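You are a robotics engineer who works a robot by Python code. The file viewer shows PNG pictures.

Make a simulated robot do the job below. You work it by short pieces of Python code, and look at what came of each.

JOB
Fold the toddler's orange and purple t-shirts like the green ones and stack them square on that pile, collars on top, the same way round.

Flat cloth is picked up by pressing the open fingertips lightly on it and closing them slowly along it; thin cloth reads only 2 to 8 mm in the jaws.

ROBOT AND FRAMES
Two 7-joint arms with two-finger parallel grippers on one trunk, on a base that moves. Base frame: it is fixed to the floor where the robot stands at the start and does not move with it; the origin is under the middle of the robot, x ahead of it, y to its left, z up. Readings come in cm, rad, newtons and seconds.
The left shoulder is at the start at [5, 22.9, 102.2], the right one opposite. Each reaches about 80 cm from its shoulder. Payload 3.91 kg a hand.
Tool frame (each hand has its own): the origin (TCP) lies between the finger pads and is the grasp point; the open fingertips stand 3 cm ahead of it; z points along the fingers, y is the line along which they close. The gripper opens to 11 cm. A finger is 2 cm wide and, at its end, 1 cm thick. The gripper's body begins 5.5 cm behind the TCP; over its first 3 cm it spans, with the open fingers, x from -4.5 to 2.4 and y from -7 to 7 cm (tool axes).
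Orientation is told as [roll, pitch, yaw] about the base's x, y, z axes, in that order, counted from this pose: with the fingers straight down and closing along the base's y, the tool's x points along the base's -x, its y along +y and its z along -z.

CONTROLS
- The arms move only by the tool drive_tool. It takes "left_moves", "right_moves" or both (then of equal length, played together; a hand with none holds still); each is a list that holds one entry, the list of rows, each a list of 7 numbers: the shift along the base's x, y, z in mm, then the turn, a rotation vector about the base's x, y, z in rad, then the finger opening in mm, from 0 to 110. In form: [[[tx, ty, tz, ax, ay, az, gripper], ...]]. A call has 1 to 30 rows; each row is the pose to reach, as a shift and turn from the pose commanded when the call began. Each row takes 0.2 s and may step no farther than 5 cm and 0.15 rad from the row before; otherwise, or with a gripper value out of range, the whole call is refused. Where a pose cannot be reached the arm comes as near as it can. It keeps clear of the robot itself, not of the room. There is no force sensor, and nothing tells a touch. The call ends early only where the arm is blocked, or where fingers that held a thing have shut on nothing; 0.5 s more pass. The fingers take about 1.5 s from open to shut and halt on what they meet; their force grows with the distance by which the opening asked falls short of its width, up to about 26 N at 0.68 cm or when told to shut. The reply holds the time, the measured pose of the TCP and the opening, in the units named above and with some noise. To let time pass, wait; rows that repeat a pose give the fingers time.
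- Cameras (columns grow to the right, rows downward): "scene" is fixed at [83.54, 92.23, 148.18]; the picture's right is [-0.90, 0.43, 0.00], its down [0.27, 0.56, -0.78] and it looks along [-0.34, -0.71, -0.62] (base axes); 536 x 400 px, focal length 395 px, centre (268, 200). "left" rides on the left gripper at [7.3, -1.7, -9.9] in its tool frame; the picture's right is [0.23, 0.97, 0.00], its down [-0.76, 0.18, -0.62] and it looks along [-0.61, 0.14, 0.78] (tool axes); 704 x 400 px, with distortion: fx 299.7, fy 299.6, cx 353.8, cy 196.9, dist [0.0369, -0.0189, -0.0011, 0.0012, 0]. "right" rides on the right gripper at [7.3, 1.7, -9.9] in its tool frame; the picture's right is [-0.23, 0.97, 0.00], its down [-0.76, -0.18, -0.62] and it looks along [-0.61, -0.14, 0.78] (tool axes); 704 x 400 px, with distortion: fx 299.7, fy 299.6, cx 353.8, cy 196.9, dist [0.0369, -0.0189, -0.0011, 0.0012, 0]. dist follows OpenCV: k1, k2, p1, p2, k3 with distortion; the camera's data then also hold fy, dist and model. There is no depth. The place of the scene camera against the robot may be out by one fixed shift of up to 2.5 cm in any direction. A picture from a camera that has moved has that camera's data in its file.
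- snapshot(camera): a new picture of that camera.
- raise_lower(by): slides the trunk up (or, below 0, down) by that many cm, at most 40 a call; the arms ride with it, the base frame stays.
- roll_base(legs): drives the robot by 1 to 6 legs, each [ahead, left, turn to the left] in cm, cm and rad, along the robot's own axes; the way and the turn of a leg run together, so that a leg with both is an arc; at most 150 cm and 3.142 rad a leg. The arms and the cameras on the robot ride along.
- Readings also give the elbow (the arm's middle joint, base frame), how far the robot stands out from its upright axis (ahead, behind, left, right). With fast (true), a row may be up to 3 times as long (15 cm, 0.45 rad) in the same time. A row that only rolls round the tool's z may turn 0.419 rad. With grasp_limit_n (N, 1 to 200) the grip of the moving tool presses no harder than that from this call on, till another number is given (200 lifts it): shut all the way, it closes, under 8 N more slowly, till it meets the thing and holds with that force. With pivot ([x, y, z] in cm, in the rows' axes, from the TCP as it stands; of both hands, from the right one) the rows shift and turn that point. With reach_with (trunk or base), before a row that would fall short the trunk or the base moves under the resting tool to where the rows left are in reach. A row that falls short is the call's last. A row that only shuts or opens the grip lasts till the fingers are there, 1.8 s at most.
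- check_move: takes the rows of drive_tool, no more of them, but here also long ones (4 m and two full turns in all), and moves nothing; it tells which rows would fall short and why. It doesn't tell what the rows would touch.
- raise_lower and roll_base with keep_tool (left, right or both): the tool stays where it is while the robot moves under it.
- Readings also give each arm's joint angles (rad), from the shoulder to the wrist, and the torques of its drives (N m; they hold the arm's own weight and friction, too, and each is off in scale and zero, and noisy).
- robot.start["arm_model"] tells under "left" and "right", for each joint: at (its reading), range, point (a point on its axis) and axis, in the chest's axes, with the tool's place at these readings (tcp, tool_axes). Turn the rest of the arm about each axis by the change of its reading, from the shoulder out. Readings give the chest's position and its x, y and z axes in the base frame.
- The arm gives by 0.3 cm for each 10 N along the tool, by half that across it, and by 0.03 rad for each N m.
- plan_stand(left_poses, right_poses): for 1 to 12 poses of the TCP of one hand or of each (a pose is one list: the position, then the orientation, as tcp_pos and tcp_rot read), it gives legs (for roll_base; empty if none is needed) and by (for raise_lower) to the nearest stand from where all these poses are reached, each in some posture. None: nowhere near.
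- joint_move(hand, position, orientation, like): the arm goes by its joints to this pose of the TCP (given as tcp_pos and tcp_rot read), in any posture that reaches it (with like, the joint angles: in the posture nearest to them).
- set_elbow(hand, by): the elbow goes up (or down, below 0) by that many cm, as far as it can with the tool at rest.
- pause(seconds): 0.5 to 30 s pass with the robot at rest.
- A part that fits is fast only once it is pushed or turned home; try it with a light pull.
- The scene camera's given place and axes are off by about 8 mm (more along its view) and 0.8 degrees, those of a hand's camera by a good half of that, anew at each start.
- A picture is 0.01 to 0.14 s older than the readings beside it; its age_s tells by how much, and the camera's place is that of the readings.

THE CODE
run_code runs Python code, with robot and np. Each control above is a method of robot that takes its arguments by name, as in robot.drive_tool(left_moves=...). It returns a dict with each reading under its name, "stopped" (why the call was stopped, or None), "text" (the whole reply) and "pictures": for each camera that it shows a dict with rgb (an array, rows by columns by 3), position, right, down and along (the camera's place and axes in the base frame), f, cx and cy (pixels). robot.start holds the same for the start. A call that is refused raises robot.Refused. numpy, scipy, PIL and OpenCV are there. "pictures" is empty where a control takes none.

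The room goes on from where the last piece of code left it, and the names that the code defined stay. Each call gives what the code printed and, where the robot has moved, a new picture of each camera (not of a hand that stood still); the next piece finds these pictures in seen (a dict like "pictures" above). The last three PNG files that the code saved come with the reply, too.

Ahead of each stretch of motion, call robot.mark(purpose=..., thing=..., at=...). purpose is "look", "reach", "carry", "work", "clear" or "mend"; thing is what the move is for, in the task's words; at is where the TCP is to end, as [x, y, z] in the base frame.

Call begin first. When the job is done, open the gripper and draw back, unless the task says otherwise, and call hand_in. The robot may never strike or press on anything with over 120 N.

Request:
begin()

```text
The code runs in /workdir/runs/start0.
t: 0.0
left_tcp_pos: [26.85, 31.93, 119.16]
left_tcp_rot: [0.002, 0.005, 0.0]
left_finger_gap: 10.99
left_joint angles: [0.236, 2.459, 0.377, 1.71, -0.538, 1.916, -2.737]
left_joint torques: [2.84, 6.6, 2.85, -4.66, -0.01, -0.01, -0.06]
left_elbow: [1.09, 41.92, 126.49]
right_tcp_pos: [34.85, 3.38, 120.12]
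right_tcp_rot: [0.0, 0.002, 0.005]
right_finger_gap: 10.99
right_joint angles: [2.747, -0.045, -2.077, 1.087, -0.33, 1.805, -2.19]
right_joint torques: [8.01, 5.15, 1.45, -4.48, 0.02, -0.01, -0.03]
right_elbow: [17.8, -19.69, 130.41]
trunk travel left (down, up): [-24.2, 26.1]
robot x, y, heading: [-0.0, 0.04, -0.005]
stands out: [40.0, 30.0, 49.0, 30.0]
chest position: [0.0, 0.0, 102.25]
chest axes: [[1.0, 0.0, 0.0], [0.0, 1.0, 0.0], [0.0, 0.0, 1.0]]
at 0 s; pictures: scene, right, left
```

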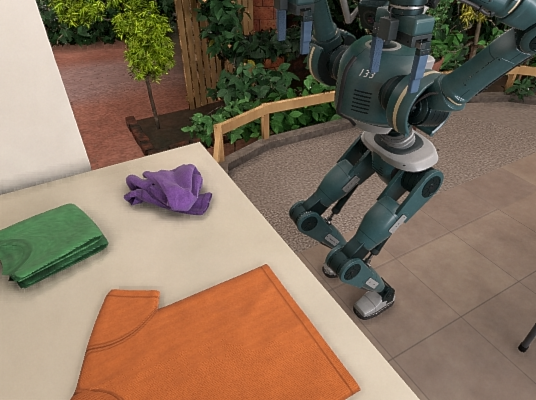

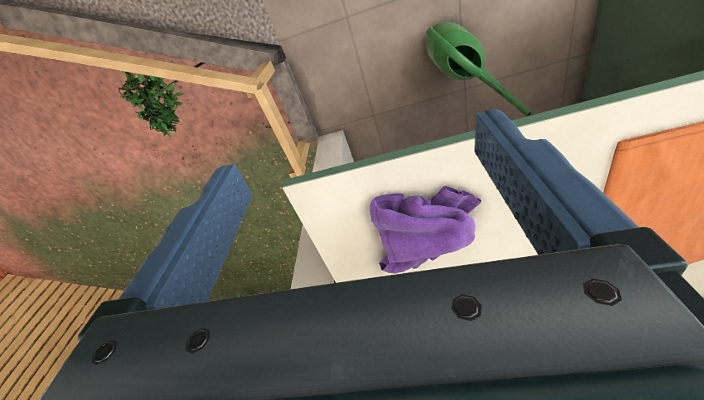

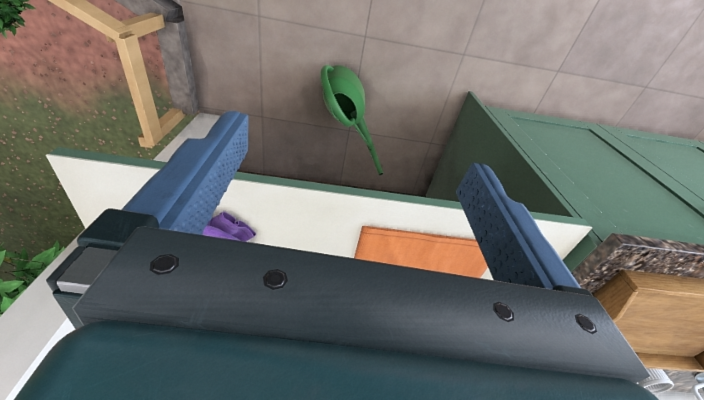

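```python
import numpy as np, cv2, json
from PIL import Image
S=robot.start
print(S.keys())
for k,v in S.items():
    if k not in('pictures','text'): print(k,v)
for c,p in S['pictures'].items():
    print(c,{k:(v if k!='rgb' else v.shape) for k,v in p.items()})
def big(p,name,s=3,box=None):
    im=Image.fromarray(p['rgb'] if isinstance(p,dict) else p)
    if box: im=im.crop(box)
    im=im.resize((int(im.width*s),int(im.height*s)),Image.LANCZOS); im.save(name)
big(S['pictures']['scene'],'scene.png',3)
big(S['pictures']['right'],'right.png',2)
big(S['pictures']['left'],'left.png',2)
```

```text
dict_keys(['stopped', 'text', 't', 'left_tcp_pos', 'left_tcp_rot', 'left_finger_gap', 'left_joint angles', 'left_joint torques', 'left_elbow', 'right_tcp_pos', 'right_tcp_rot', 'right_finger_gap', 'right_joint angles', 'right_joint torques', 'right_elbow', 'trunk travel left (down, up)', 'robot x, y, heading', 'stands out', 'chest position', 'chest axes', 'pictures', 'arm_model'])
stopped None
t 0.0
left_tcp_pos [26.85, 31.93, 119.16]
left_tcp_rot [0.002, 0.005, 0.0]
left_finger_gap 10.99
left_joint angles [0.236, 2.459, 0.377, 1.71, -0.538, 1.916, -2.737]
left_joint torques [2.84, 6.6, 2.85, -4.66, -0.01, -0.01, -0.06]
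left_elbow [1.09, 41.92, 126.49]
right_tcp_pos [34.85, 3.38, 120.12]
right_tcp_rot [0.0, 0.002, 0.005]
right_finger_gap 10.99
right_joint angles [2.747, -0.045, -2.077, 1.087, -0.33, 1.805, -2.19]
right_joint torques [8.01, 5.15, 1.45, -4.48, 0.02, -0.01, -0.03]
right_elbow [17.8, -19.69, 130.41]
trunk travel left (down, up) [-24.2, 26.1]
robot x, y, heading [-0.0, 0.04, -0.005]
stands out [40.0, 30.0, 49.0, 30.0]
chest position [0.0, 0.0, 102.25]
chest axes [[1.0, 0.0, 0.0], [0.0, 1.0, 0.0], [0.0, 0.0, 1.0]]
arm_model {'left': {'at': [0.23597, 2.45952, 0.37717, 1.70972, -0.53809, 1.9162, -2.73755], 'range': [[-1.15192, 2.96706], [-0.40143, 2.56563], [-2.56563, 2.56563], [0.03491, 2.51327], [-2.86234, 2.86234], [-2.00713, 2.00713], [-3.00197, 3.00197]], 'point': [[5.0, 16.46, 0.0], [5.0, 22.9, 0.0], [3.31, 28.76, 7.02], [1.07, 41.87, 24.28], [9.27, 39.48, 29.11], [26.95, 31.93, 35.93], [26.92, 31.93, 30.43]], 'axis': [[0.0, -1.0, 0.0], [0.9723, 0.0, 0.2338], [0.1815, -0.6304, -0.7548], [0.4951, 0.7218, -0.4837], [-0.8666, 0.3703, -0.3344], [0.3932, 0.9194, -0.0009], [0.0044, -0.0009, 1.0]], 'slides': [False, False, False, False, False, False, False], 'tcp': [26.86, 31.95, 16.93], 'tool_axes': [[-1.0, 0.0001, 0.0044], [0.0001, 1.0, 0.0009], [-0.0044, 0.0009, -1.0]]}, 'right': {'at': [2.74645, -0.04573, -2.07642, 1.08786, -0.33039, 1.80467, -2.19004], 'range': [[-1.15192, 2.96706], [-0.40143, 2.56563], [-2.56563, 2.56563], [0.03491, 2.51327], [-2.86234, 2.86234], [-2.00713, 2.00713], [-3.00197, 3.00197]], 'point': [[5.0, -16.46, 0.0], [5.0, -22.9, 0.0], [8.58, -22.48, 8.57], [17.78, -19.74, 28.14], [23.45, -12.83, 32.19], [34.89, 3.39, 36.89], [34.88, 3.38, 31.39]], 'axis': [[0.0, -1.0, 0.0], [0.923, 0.0, -0.3849], [0.3845, 0.0456, 0.922], [-0.816, 0.4838, 0.3163], [0.5608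, 0.7952, 0.2304], [-0.8173, 0.5762, 0.0007], [-0.0013, -0.0007, -1.0]], 'slides': [False, False, False, False, False, False, False], 'tcp': [34.86, 3.38, 17.89], 'tool_axes': [[-1.0, -0.0051, 0.0013], [-0.0051, 1.0, -0.0007], [-0.0013, -0.0007, -1.0]]}}
scene {'position': array([ 83.54,  92.23, 148.18]), 'right': array([-0.9007,  0.4344,  0.    ]), 'down': array([ 0.2702,  0.5603, -0.783 ]), 'along': array([-0.3402, -0.7053, -0.622 ]), 'f': 395.4, 'cx': 268.0, 'cy': 200.0, 'age_s': 0.092, 'rgb': (400, 536, 3)}
right {'position': array([ 27.55,   5.01, 130.01]), 'right': array([2.229e-01, 9.748e-01, 1.000e-04]), 'down': array([ 0.7635, -0.1746,  0.6217]), 'along': array([ 0.6061, -0.1386, -0.7832]), 'f': 299.7, 'cx': 353.8, 'cy': 196.9, 'fy': 299.6, 'dist': array([ 0.0369, -0.0189, -0.0011,  0.0012,  0.    ]), 'model': 'radial', 'age_s': 0.098, 'rgb': (400, 704, 3)}
left {'position': array([ 19.53,  30.25, 129.12]), 'right': array([-0.2265,  0.9741,  0.0031]), 'down': array([0.7648, 0.1759, 0.6198]), 'along': array([ 0.6031,  0.1428, -0.7847]), 'f': 299.7, 'cx': 353.8, 'cy': 196.9, 'fy': 299.6, 'dist': array([ 0.0369, -0.0189, -0.0011,  0.0012,  0.    ]), 'model': 'radial', 'age_s': 0.102, 'rgb': (400, 704, 3)}
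at 0 s; pictures: scene.png, right.png, left.png
```

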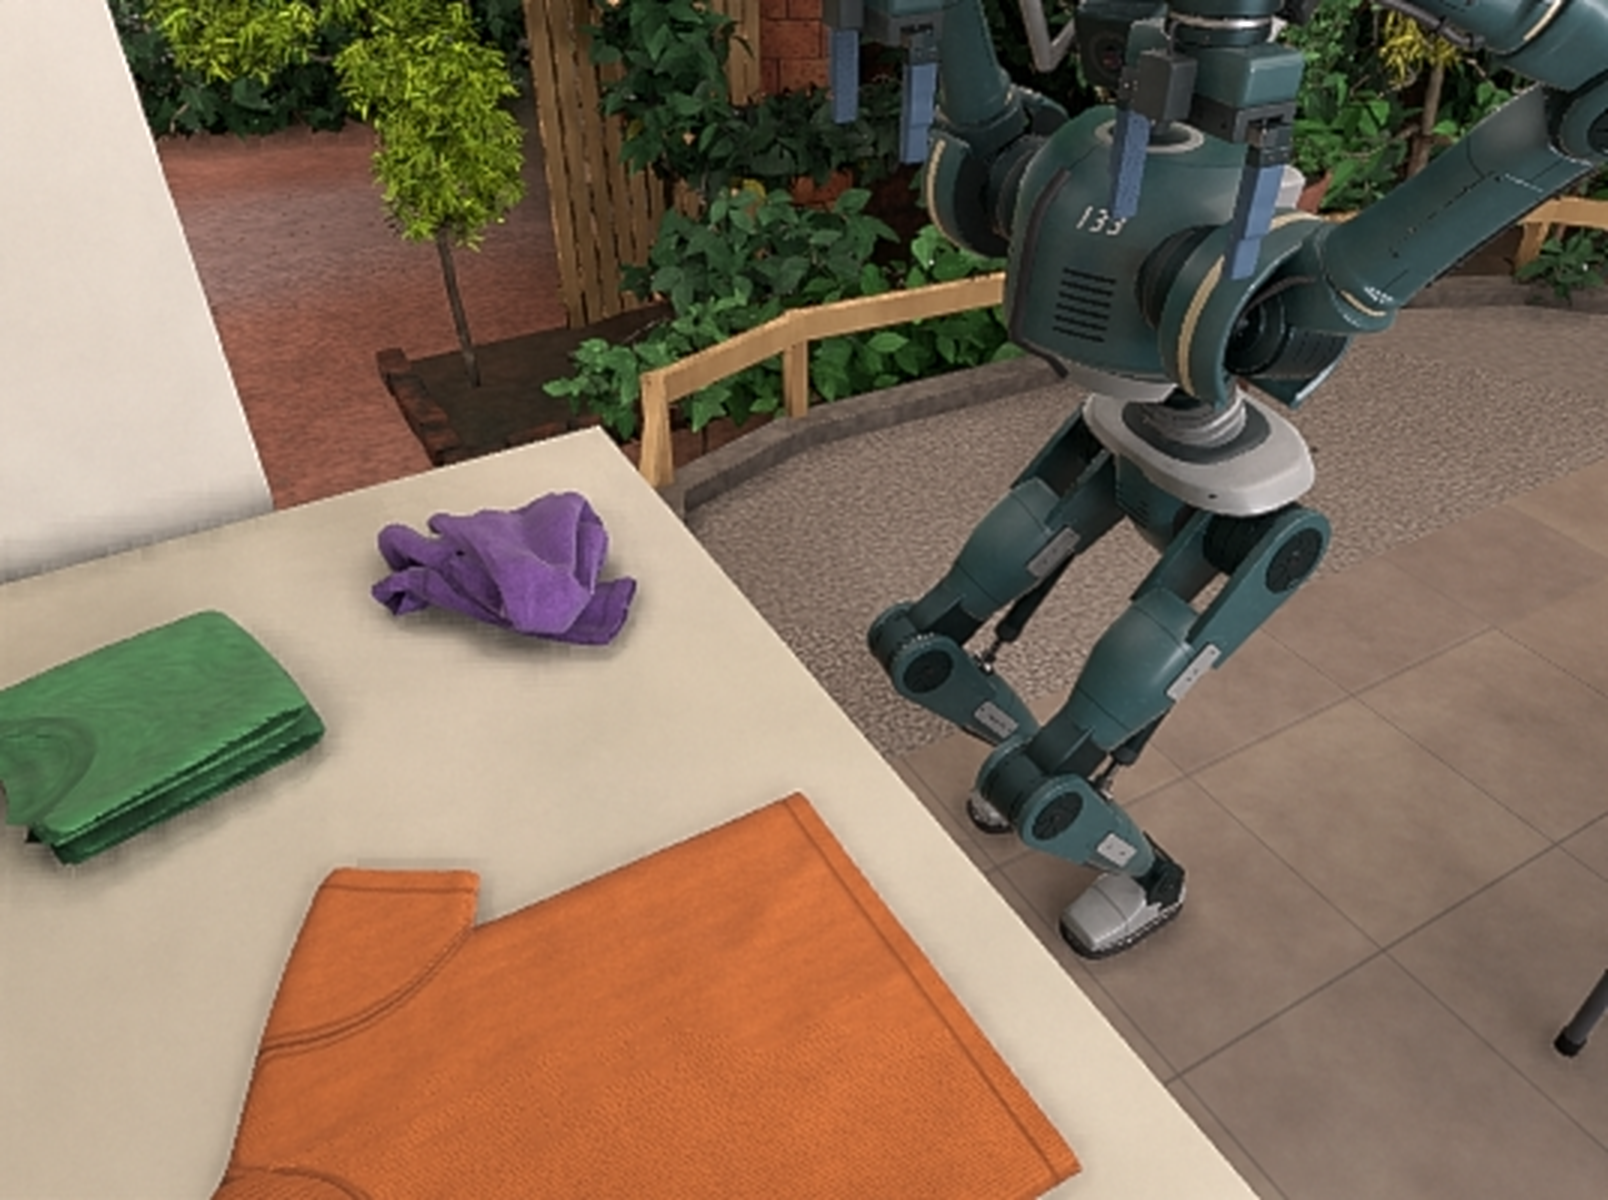

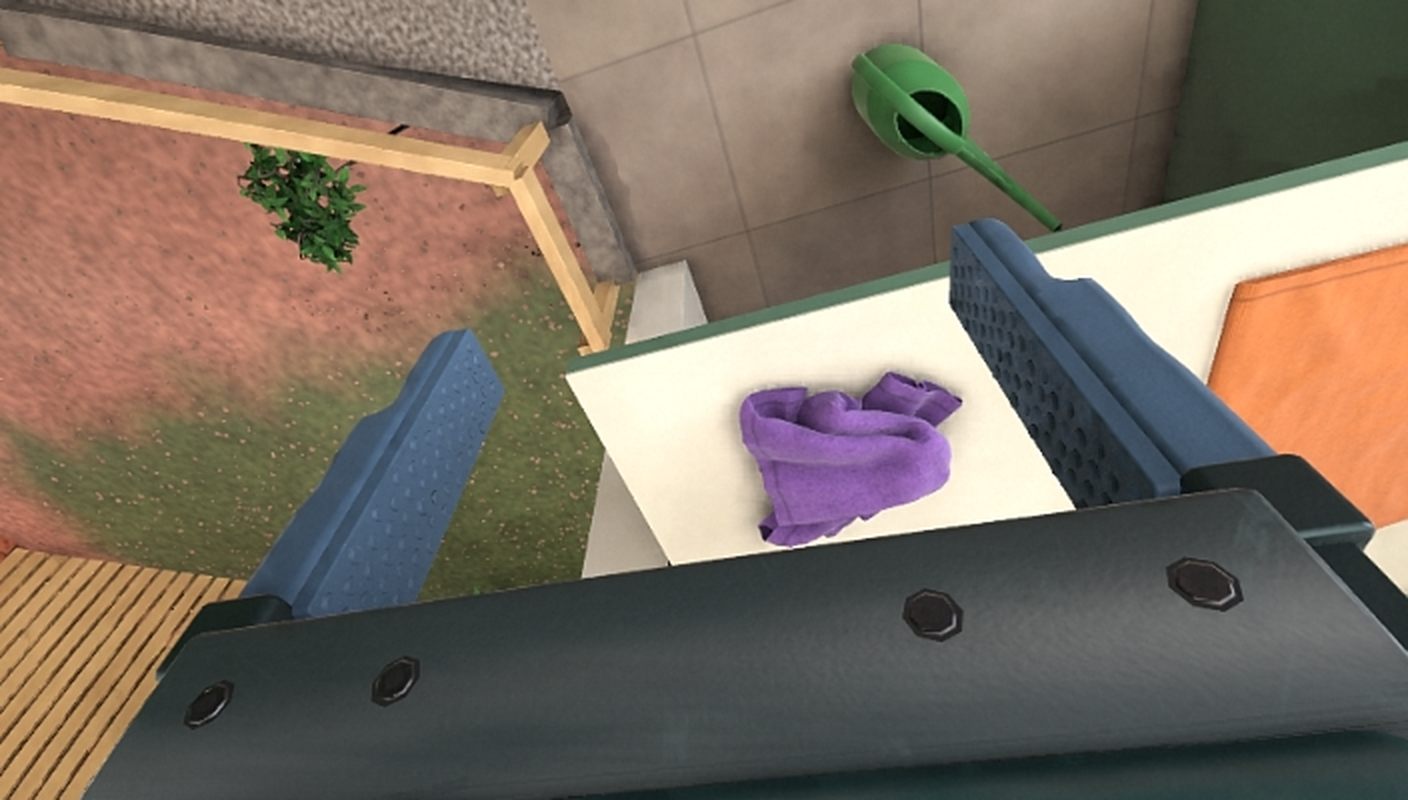

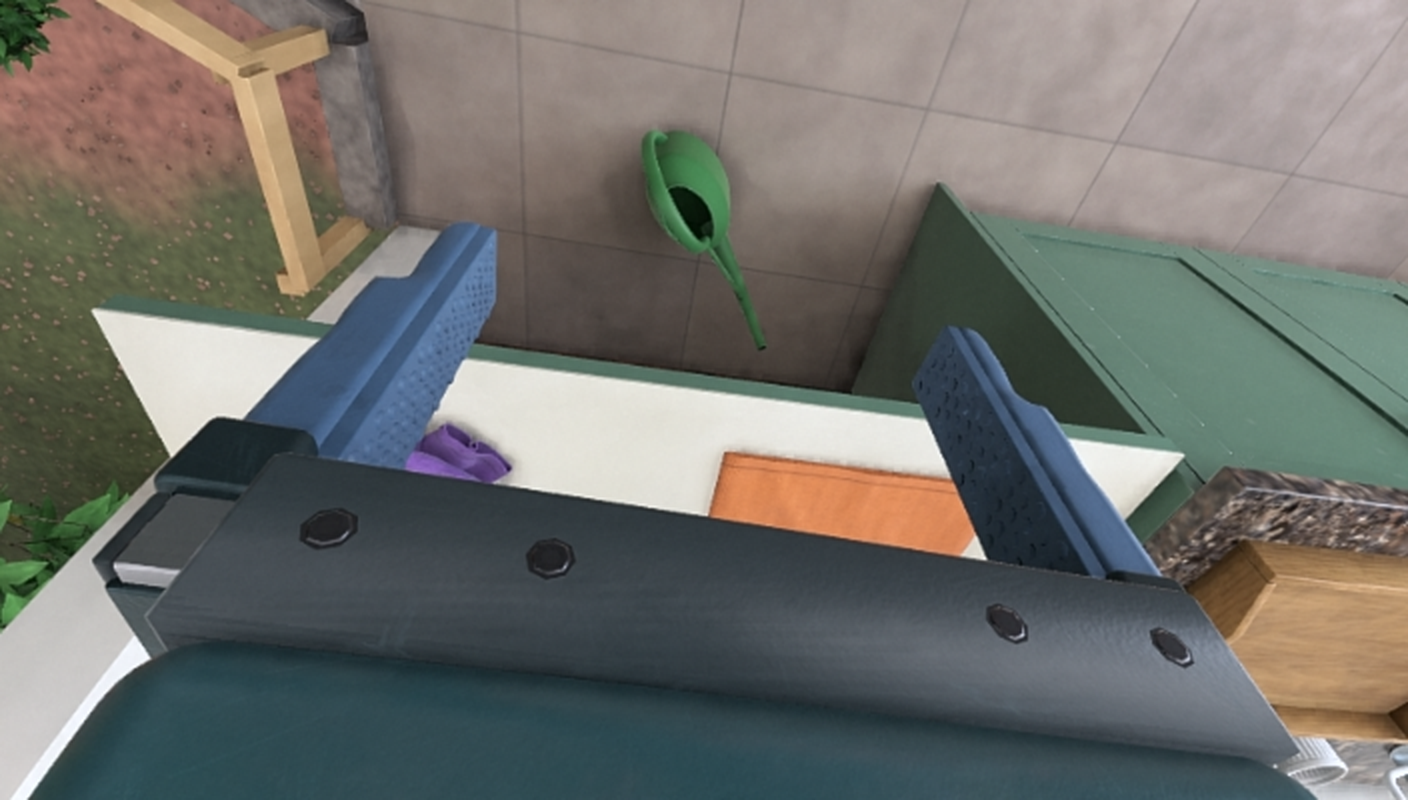

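```python
def ray(p,u,v):
    if 'dist' in p:
        K=np.array([[p['f'],0,p['cx']],[0,p.get('fy',p['f']),p['cy']],[0,0,1]])
        x,y=cv2.undistortPoints(np.array([[[u,v]]],float),K,np.array(p['dist']))[0,0]
    else:
        x,y=(u-p['cx'])/p['f'],(v-p['cy'])/p['f']
    d=np.array(p['along'])+x*np.array(p['right'])+y*np.array(p['down'])
    return np.array(p['position'],float),d/np.linalg.norm(d)
def onz(p,u,v,z):
    o,d=ray(p,u,v); return o+d*(z-o[2])/d[2]
def tri(obs):
    A=np.zeros((3,3));b=np.zeros(3);rs=[]
    for p,u,v in obs:
        o,d=ray(p,u,v);M=np.eye(3)-np.outer(d,d);A+=M;b+=M@o;rs.append((o,M))
    X=np.linalg.solve(A,b)
    return X.round(2),[round(float(np.linalg.norm(M@(X-o))),2) for o,M in rs]
def proj(p,X):
    X=np.asarray(X,float);D=X-np.array(p['position'])
    z=D@np.array(p['along']);x=D@np.array(p['right'])/z;y=D@np.array(p['down'])/z
    if 'dist' in p:
        k1,k2,p1,p2,k3=p['dist'];r2=x*x+y*y;r2c=np.minimum(r2,2.5);f=1+k1*r2c+k2*r2c**2
        x,y=x*f+2*p1*x*y+p2*(r2+2*x*x),y*f+p1*(r2+2*y*y)+2*p2*x*y
    u=p['cx']+p['f']*x;v=p['cy']+p.get('fy',p['f'])*y
    return np.where(z>0,u,-1e4),np.where(z>0,v,-1e4)
P0=S['pictures'];sc,r,l=P0['scene'],P0['right'],P0['left']
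print(tri([(sc,598/3,426/3),(r,567/2,375/2),(l,93/2,310/2)]))
print(tri([(r,567/2,375/2),(l,93/2,310/2)]))
print(tri([(sc,801/3,792/3),(r,1238/2,283/2),(l,725/2,453/2)]))
print(tri([(r,1238/2,283/2),(l,725/2,453/2)]))
print(tri([(r,963/2,402/2),(l,513/2,467/2)]))
```

```text
(array([ 56.31, -14.17,  85.55]), [0.34, 0.84, 0.85])
(array([ 59.18, -16.71,  81.82]), [0.17, 0.17])
(array([59.47, 41.26, 86.3 ]), [0.26, 0.43, 0.2])
(array([60.39, 41.71, 85.34]), [0.14, 0.14])
(array([68.74, 20.76, 84.4 ]), [0.51, 0.51])
at 0 s; pictures: none, as the robot has not moved
```

```python
from PIL import ImageDraw
def ortho(p,z,xr=(45,135),yr=(-30,100),s=10,name=None,grid=10,pts=None):
    # rows: x from high (top) to low ; cols: y from high (left) to low
    xs=np.arange(xr[1],xr[0],-1/s);ys=np.arange(yr[1],yr[0],-1/s)
    X,Y=np.meshgrid(xs,ys,indexing='ij')
    u,v=proj(p,np.stack([X,Y,np.full_like(X,z)],-1))
    im=cv2.remap(np.ascontiguousarray(p['rgb']),u.astype(np.float32),v.astype(np.float32),cv2.INTER_CUBIC)
    if name:
        I=Image.fromarray(im);d=ImageDraw.Draw(I,'RGBA')
        if grid:
            for x in np.arange(np.ceil(xr[0]/grid)*grid,xr[1]+.01,grid):
                d.line([(0,(xr[1]-x)*s),(I.width,(xr[1]-x)*s)],fill=(0,0,255,60));d.text((2,(xr[1]-x)*s),'x%g'%x,fill=(255,0,0))
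            for y in np.arange(np.ceil(yr[0]/grid)*grid,yr[1]+.01,grid):
                d.line([((yr[1]-y)*s,0),((yr[1]-y)*s,I.height)],fill=(0,0,255,60));d.text(((yr[1]-y)*s+2,2),'y%g'%y,fill=(255,0,0))
        for q in (pts or []):
            a,b=(yr[1]-q[1])*s,(xr[1]-q[0])*s;d.ellipse([a-3,b-3,a+3,b+3],fill=(0,255,255))
        I.save(name)
    return im
ortho(sc,85.5,name='o1.png');ortho(r,85.5,name='o2.png');ortho(l,85.5,name='o3.png');
```

```text
at 0 s; pictures: o1.png, o2.png, o3.png
```

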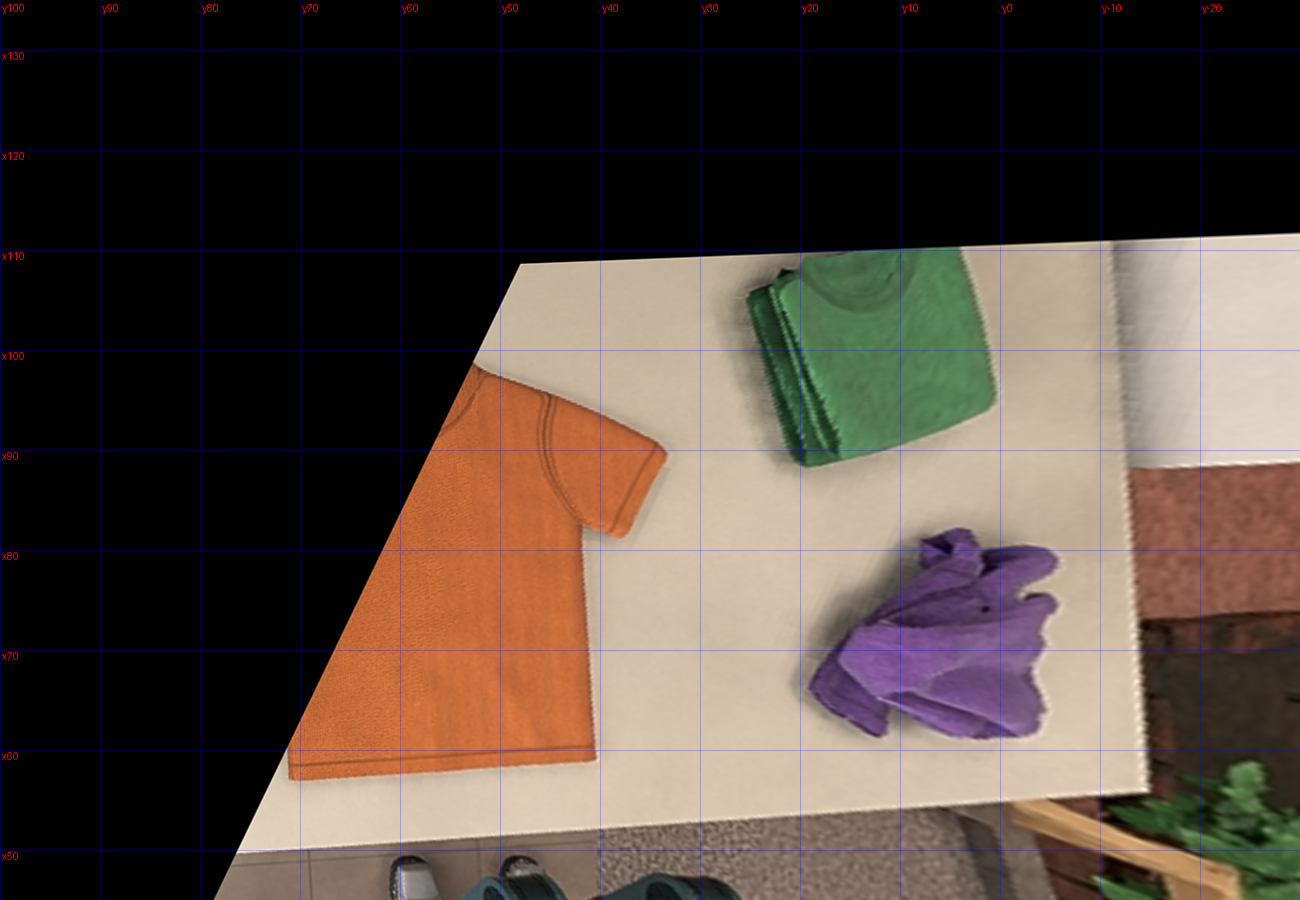

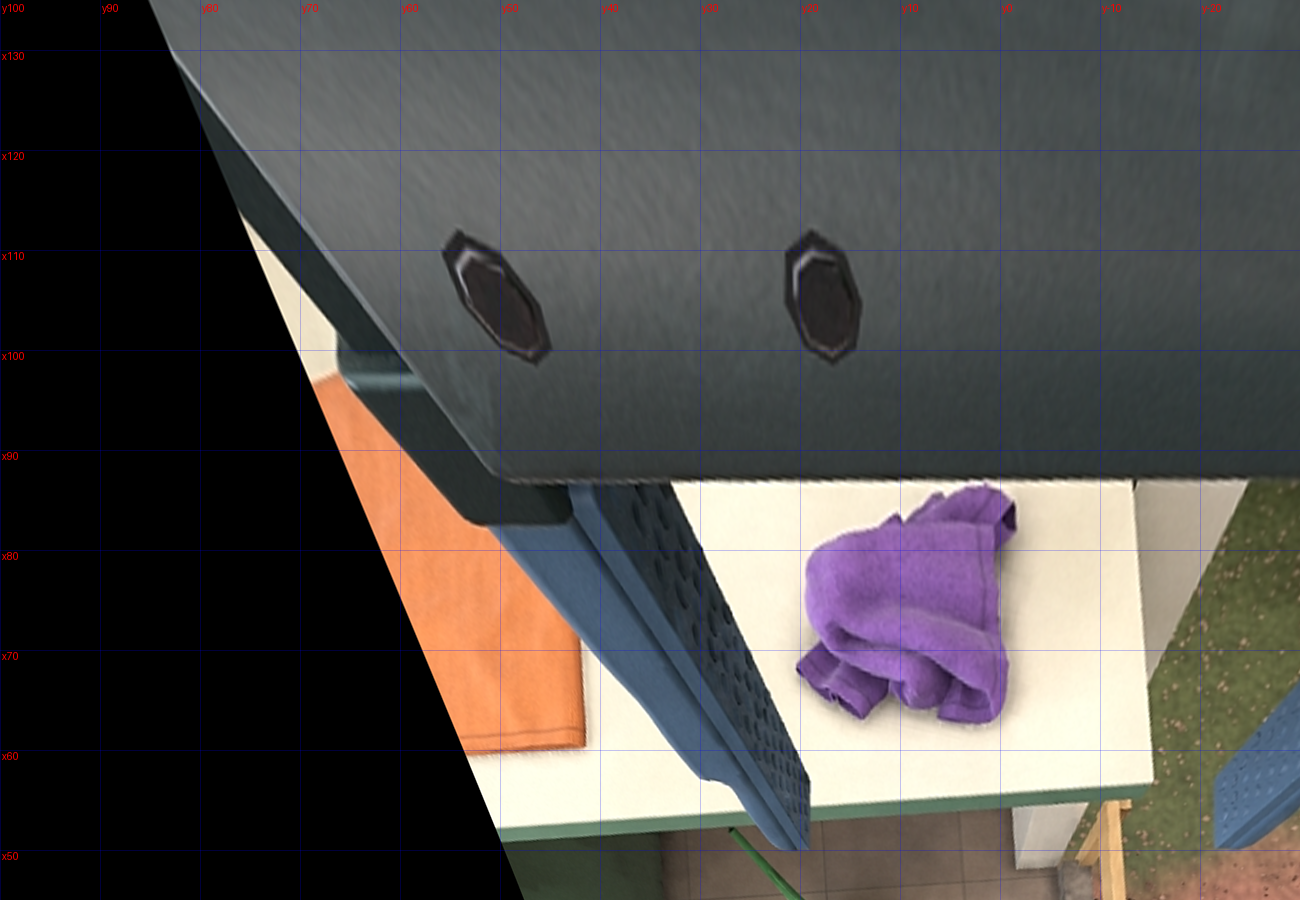

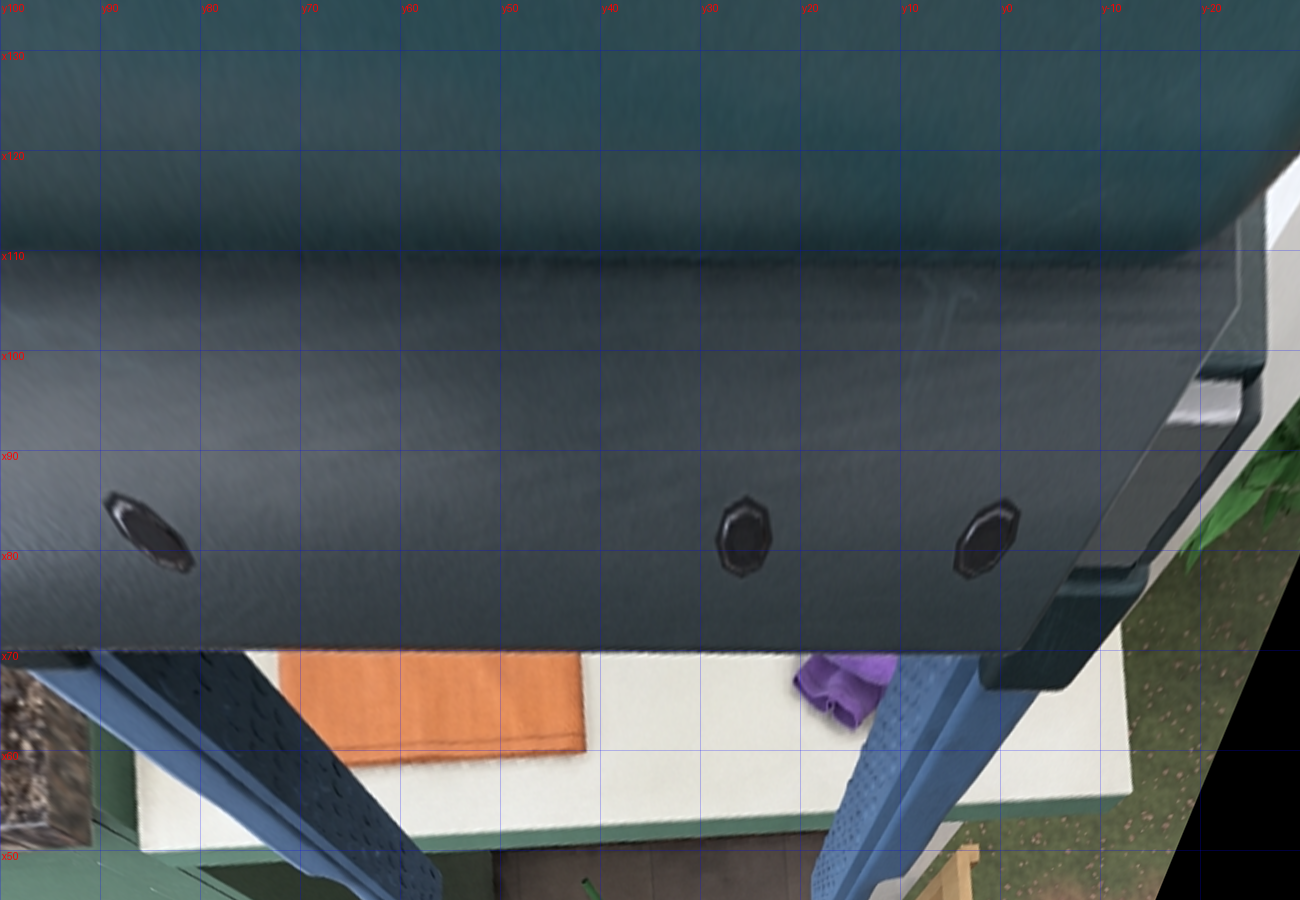

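```python
print('cab corner',onz(l,938/2,183/2,0), onz(l,853/2,392/2,0), onz(r,1198/2,2/2,0),onz(r,1165/2,198/2,0))
print('spout',tri([(r,1058/2,228/2),(l,762/2,347/2)]))
print('can top',tri([(r,930/2,117/2),(l,690/2,210/2)]))
print('can handle',tri([(r,860/2,62/2),(l,652/2,135/2)]))
print('wall foot',onz(l,400/2,227/2,0),onz(l,440/2,230/2,0),onz(r,685/2,262/2,0))
ortho(r,0,xr=(0,130),yr=(-60,130),s=6,name='o2.png');ortho(l,0,xr=(0,130),yr=(-60,130),s=6,name='o3.png');
big(sc,'a.png',8,(0,180,140,310))
for nm,u,v in [('foot L tip',1075/3,940/3),('foot R tip',975/3,820/3),('heel',1180/3,905/3)]:
    print(nm,onz(sc,u,v,2))
```

```text
cab corner [51.94550368 88.652671    0.        ] [109.26326834  92.34412896   0.        ] [60.19490949 87.91212905  0.        ] [97.51590283 90.62805808  0.        ]
spout (array([87.1 , 58.33, 21.87]), [0.2, 0.2])
can top (array([64.46, 37.5 , 13.37]), [0.22, 0.22])
can handle (array([54.97, 27.59,  3.76]), [0.1, 0.1])
wall foot [ 88.03741211 -23.87708744   0.        ] [ 86.70738947 -15.30169163   0.        ] [ 88.36415369 -14.3609862    0.        ]
foot L tip [ 2.62459565 15.29865408  2.        ]
foot R tip [  3.52988326 -10.42126014   2.        ]
heel [-15.21700267  17.03174984   2.        ]
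at 0 s; pictures: o2.png, o3.png, a.png
```

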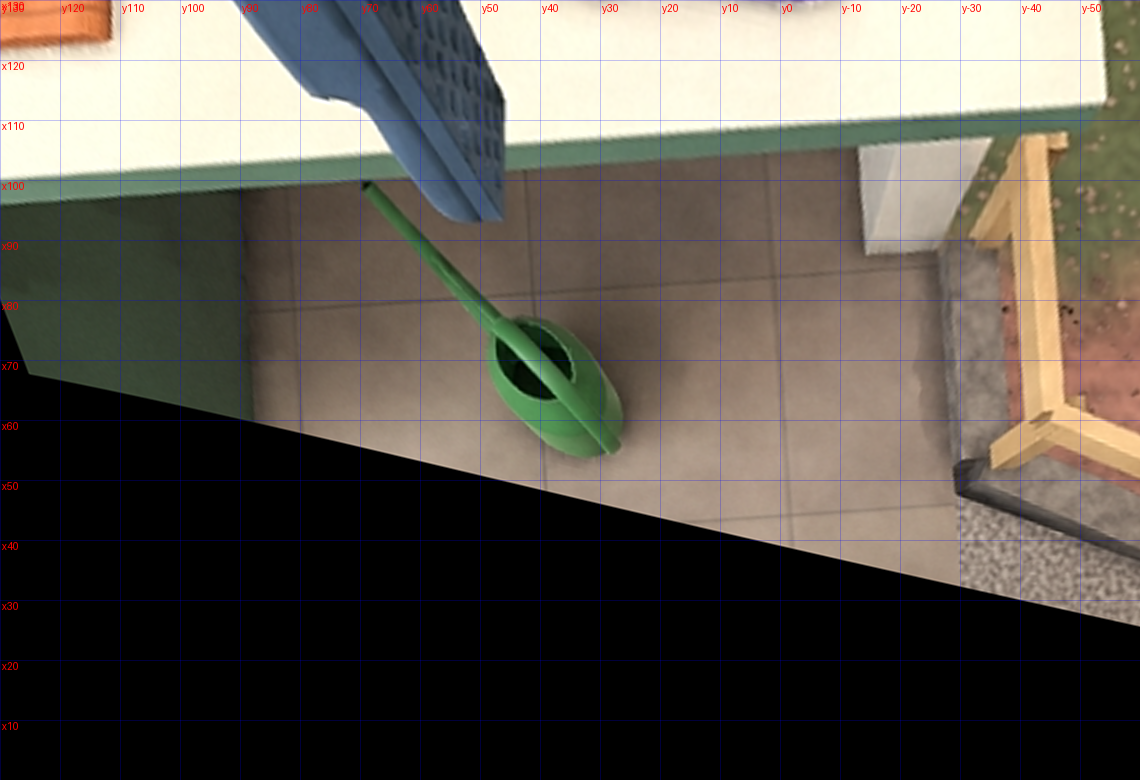

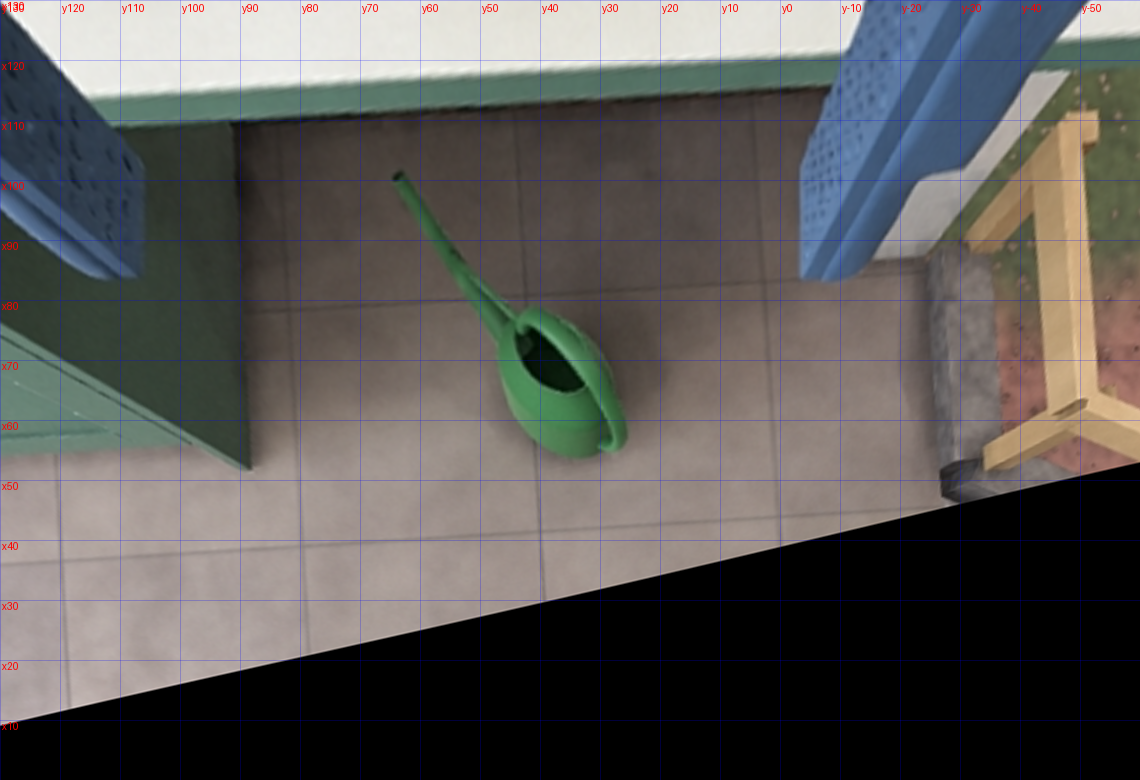

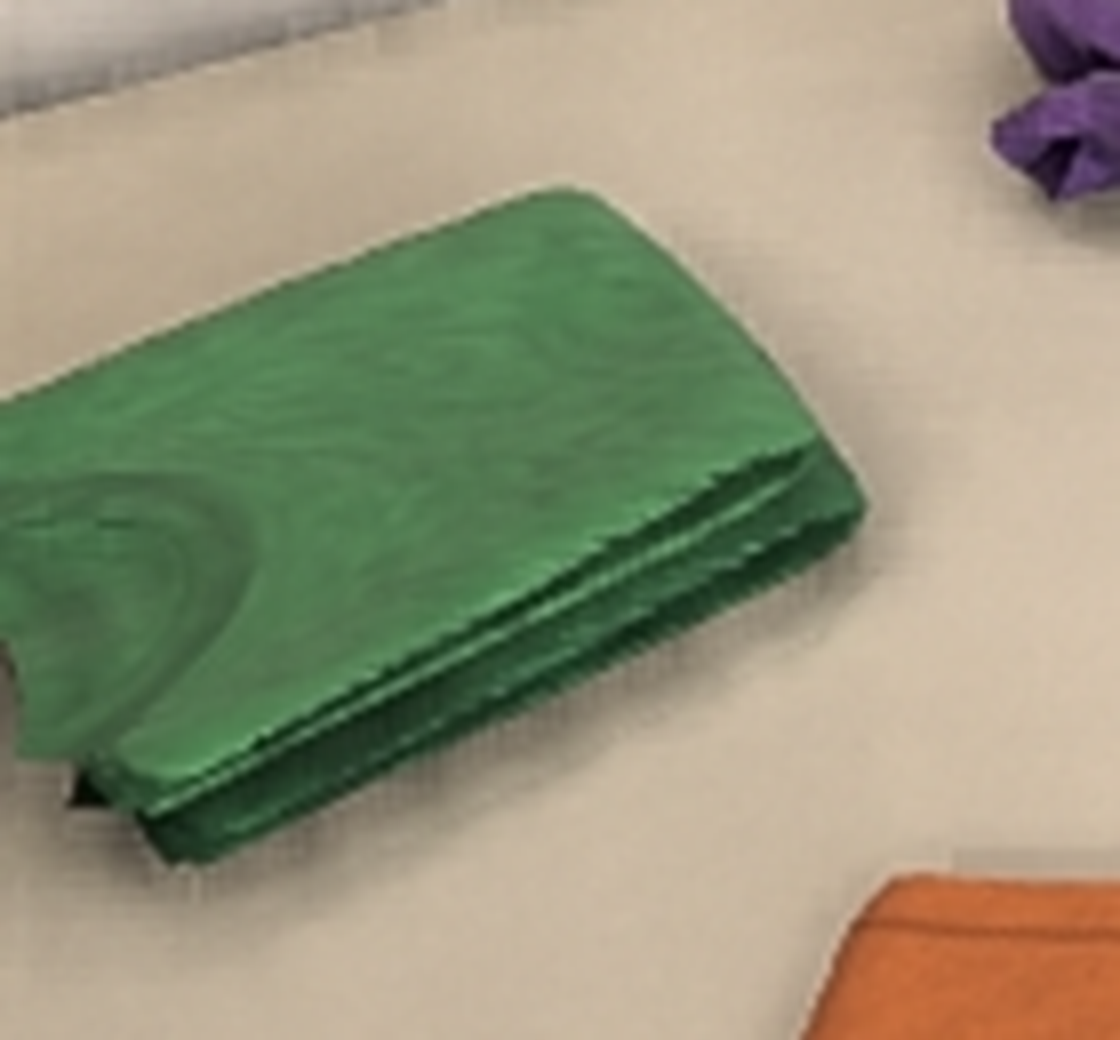

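```python
def ony(p,u,v,y):
    o,d=ray(p,u,v); return (o+d*(y-o[1])/d[1]).round(1)
for nm,u,v,y in [('chest front',1008/3,300/3,-5),('vent',1085/3,310/3,0),('chest low',1060/3,375/3,0),('waist front',1085/3,410/3,0),('Lknee c',1048/3,812/3,18),('Lknee front',978/3,785/3,10),('Rknee front',868/3,635/3,-15),('Lhip',1290/3,560/3,16),('Lthigh',1085/3,650/3,10)]:
    print(nm,ony(sc,u,v,y))
from scipy.spatial.transform import Rotation as Rot
AM=S['arm_model']
R0=np.array([[-1,0,0],[0,1,0],[0,0,-1.]])
def rpy2R(rpy): return Rot.from_euler('xyz',rpy).as_matrix()@R0
def R2rpy(R): return Rot.from_matrix(R@R0.T).as_euler('xyz')
def fk(h,q):
    m=AM[h];R=np.eye(3);t=np.zeros(3);pts=[]
    for i in range(7):
        a=np.array(m['axis'][i]);p=np.array(m['point'][i])
        pts.append(R@p+t)
        Ri=Rot.from_rotvec(a/np.linalg.norm(a)*(q[i]-m['at'][i])).as_matrix()
        t=t+R@(p-Ri@p);R=R@Ri
    return R@np.array(m['tcp'])+t,R@np.array(m['tool_axes']).T,pts
for h in('left','right'):
    p,R,pts=fk(h,np.zeros(7));print(h,p.round(1),R.round(2),[x.round(1) for x in pts])
print(robot.plan_stand(left_poses=[[96,67,88.5,0,0,0.06],[60,72,88.5,0,0,0.06]],right_poses=[[97,48,88.5,0,0,0.06],[60,42,88.5,0,0,0.06]]))
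```

```text
chest front [12.6 -5.  94.8]
vent [ 6.2  0.  94.5]
chest low [ 8.3  0.  87.3]
waist front [ 4.  0. 82.]
Lknee c [14.9 18.  38.5]
Lknee front [19.7 10.  37.8]
Rknee front [ 22.2 -15.   44.2]
Lhip [-16.7  16.   65.1]
Lthigh [ 6.5 10.  55.1]
left [  5.   22.9 -80. ] [[-1. -0. -0.]
 [-0.  1.  0.]
 [ 0.  0. -1.]] [array([ 5. , 16.5,  0. ]), array([ 5. , 22.9,  0. ]), array([ 5. , 22.9, -9.3]), array([  7. ,  22.9, -31. ]), array([  5. ,  22.9, -40.6]), array([  5. ,  22.9, -61. ]), array([  5. ,  22.9, -66.5])]
right [  5.  -22.9 -80. ] [[-1.  0.  0.]
 [ 0.  1. -0.]
 [-0. -0. -1.]] [array([  5. , -16.5,   0. ]), array([  5. , -22.9,   0. ]), array([  5. , -22.9,  -9.3]), array([  7. , -22.9, -31. ]), array([  5. , -22.9, -40.6]), array([  5. , -22.9, -61. ]), array([  5. , -22.9, -66.5])]
{'stopped': None, 'text': 'legs: None\nby: None', 'legs': None, 'by': None, 'pictures': {}}
at 0 s; pictures: scene
```

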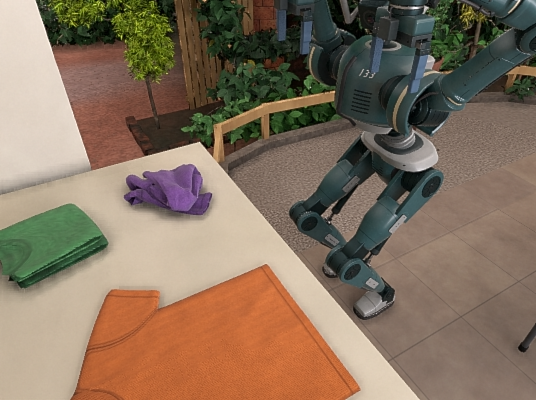

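```python
def ps(**k):
    o=robot.plan_stand(**k);print(k,'->',o['legs'],o['by'])
for x in (80,88,92,96,100):
    ps(left_poses=[[x,67,88.5,0,0,0.06]],right_poses=[[x+1,48,88.5,0,0,0.06]])
for x in (96,104,110):
    ps(left_poses=[[x,67,88.5,0,-0.6,0.06]],right_poses=[[x+1,48,88.5,0,-0.6,0.06]])
ps(left_poses=[[60,72,88.5,0,0,0.06]],right_poses=[[60,42,88.5,0,0,0.06]])
ps(left_poses=[[60,72,88.5,0,0,0.06],[96,67,88.5,0,-0.6,0.06]],right_poses=[[60,42,88.5,0,0,0.06],[97,48,88.5,0,-0.6,0.06]])
```

```text
{'left_poses': [[80, 67, 88.5, 0, 0, 0.06]], 'right_poses': [[81, 48, 88.5, 0, 0, 0.06]]} -> [[30.0, 60.0, 0.0]] 0.0
{'left_poses': [[88, 67, 88.5, 0, 0, 0.06]], 'right_poses': [[89, 48, 88.5, 0, 0, 0.06]]} -> [[30.0, 60.0, 0.0]] 0.0
{'left_poses': [[92, 67, 88.5, 0, 0, 0.06]], 'right_poses': [[93, 48, 88.5, 0, 0, 0.06]]} -> None None
{'left_poses': [[96, 67, 88.5, 0, 0, 0.06]], 'right_poses': [[97, 48, 88.5, 0, 0, 0.06]]} -> None None
{'left_poses': [[100, 67, 88.5, 0, 0, 0.06]], 'right_poses': [[101, 48, 88.5, 0, 0, 0.06]]} -> None None
{'left_poses': [[96, 67, 88.5, 0, -0.6, 0.06]], 'right_poses': [[97, 48, 88.5, 0, -0.6, 0.06]]} -> [[30.0, 60.0, 0.0]] 0.0
{'left_poses': [[104, 67, 88.5, 0, -0.6, 0.06]], 'right_poses': [[105, 48, 88.5, 0, -0.6, 0.06]]} -> None None
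{'left_poses': [[110, 67, 88.5, 0, -0.6, 0.06]], 'right_poses': [[111, 48, 88.5, 0, -0.6, 0.06]]} -> None None
{'left_poses': [[60, 72, 88.5, 0, 0, 0.06]], 'right_poses': [[60, 42, 88.5, 0, 0, 0.06]]} -> [[15.0, 37.5, 0.0]] 0.0
{'left_poses': [[60, 72, 88.5, 0, 0, 0.06], [96, 67, 88.5, 0, -0.6, 0.06]], 'right_poses': [[60, 42, 88.5, 0, 0, 0.06], [97, 48, 88.5, 0, -0.6, 0.06]]} -> [[30.0, 60.0, 0.0]] 0.0
at 0 s; pictures: scene
```

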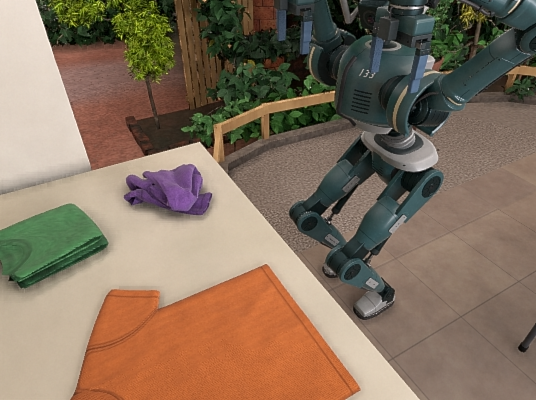

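```python
def show(o,keys=('left_tcp_pos','left_tcp_rot','left_finger_gap','right_tcp_pos','right_tcp_rot','right_finger_gap','left_elbow','right_elbow','left_joint angles','right_joint angles','robot x, y, heading','chest position','stopped','t')):
    for k in keys:
        if k in o: print(k,o[k])
robot.mark(purpose='reach',thing='orange t-shirt',at=[68,61,136])
o=robot.raise_lower(by=16)
o=robot.roll_base(legs=[[35.5,55,0.06]])
print(o['text']);ST=o
```

```text
t: 11.2
left_tcp_pos: [53.44, 80.03, 135.17]
left_tcp_rot: [0.002, 0.005, 0.051]
left_finger_gap: 10.99
left_joint angles: [0.236, 2.459, 0.377, 1.709, -0.539, 1.916, -2.737]
left_joint torques: [2.85, 6.56, 2.91, -4.66, -0.01, 0.02, -0.05]
left_elbow: [27.2, 88.61, 142.5]
right_tcp_pos: [62.88, 51.88, 136.09]
right_tcp_rot: [0.0, 0.002, 0.056]
right_finger_gap: 10.99
right_joint angles: [2.747, -0.045, -2.075, 1.089, -0.33, 1.805, -2.189]
right_joint torques: [8.16, 5.09, 1.6, -4.68, -0.1, 0.02, -0.02]
right_elbow: [46.99, 27.9, 146.42]
trunk travel left (down, up): [-40.2, 10.1]
robot x, y, heading: [28.32, 46.94, 0.047]
stands out: [40.0, 30.0, 49.0, 30.0]
chest position: [28.27, 46.73, 118.23]
chest axes: [[0.9987, 0.0508, 0.0], [-0.0508, 0.9987, 0.0], [0.0, 0.0, 1.0]]
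stopped in leg 1: the robot was blocked (the scanner: something stands in the base's way); the commanded pose is now the measured one
at 11 s; pictures: scene, right, left
```

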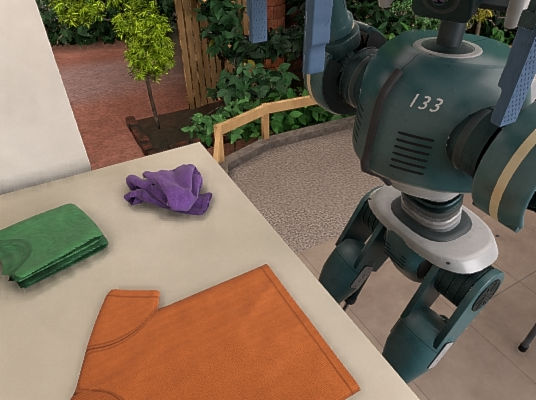

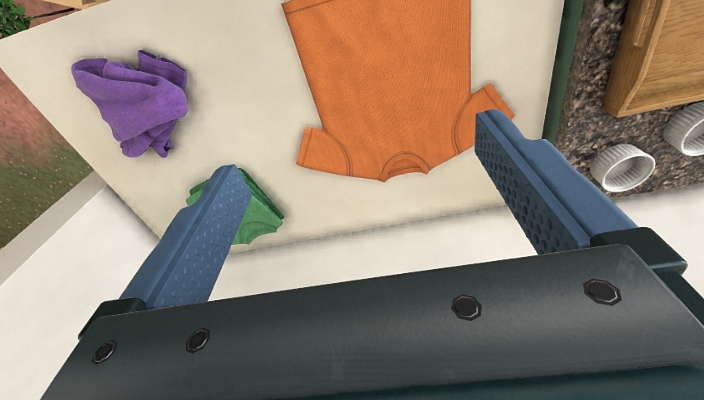

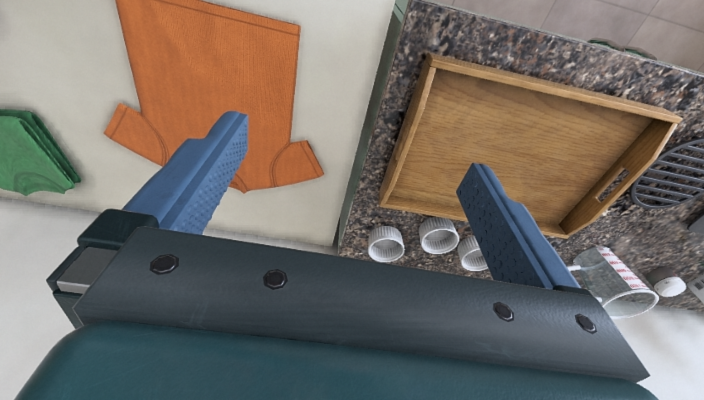

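```python
P1=dict(seen);r1,l1=P1['right'],P1['left']
ortho(r1,85.5,xr=(45,125),yr=(-20,100),s=12,name='o2.png');ortho(l1,85.5,xr=(45,125),yr=(-20,100),s=12,name='o3.png');
big(r1,'a.png',5,(270,60,540,220))
```

```text
at 11 s; pictures: o2.png, o3.png, a.png
```

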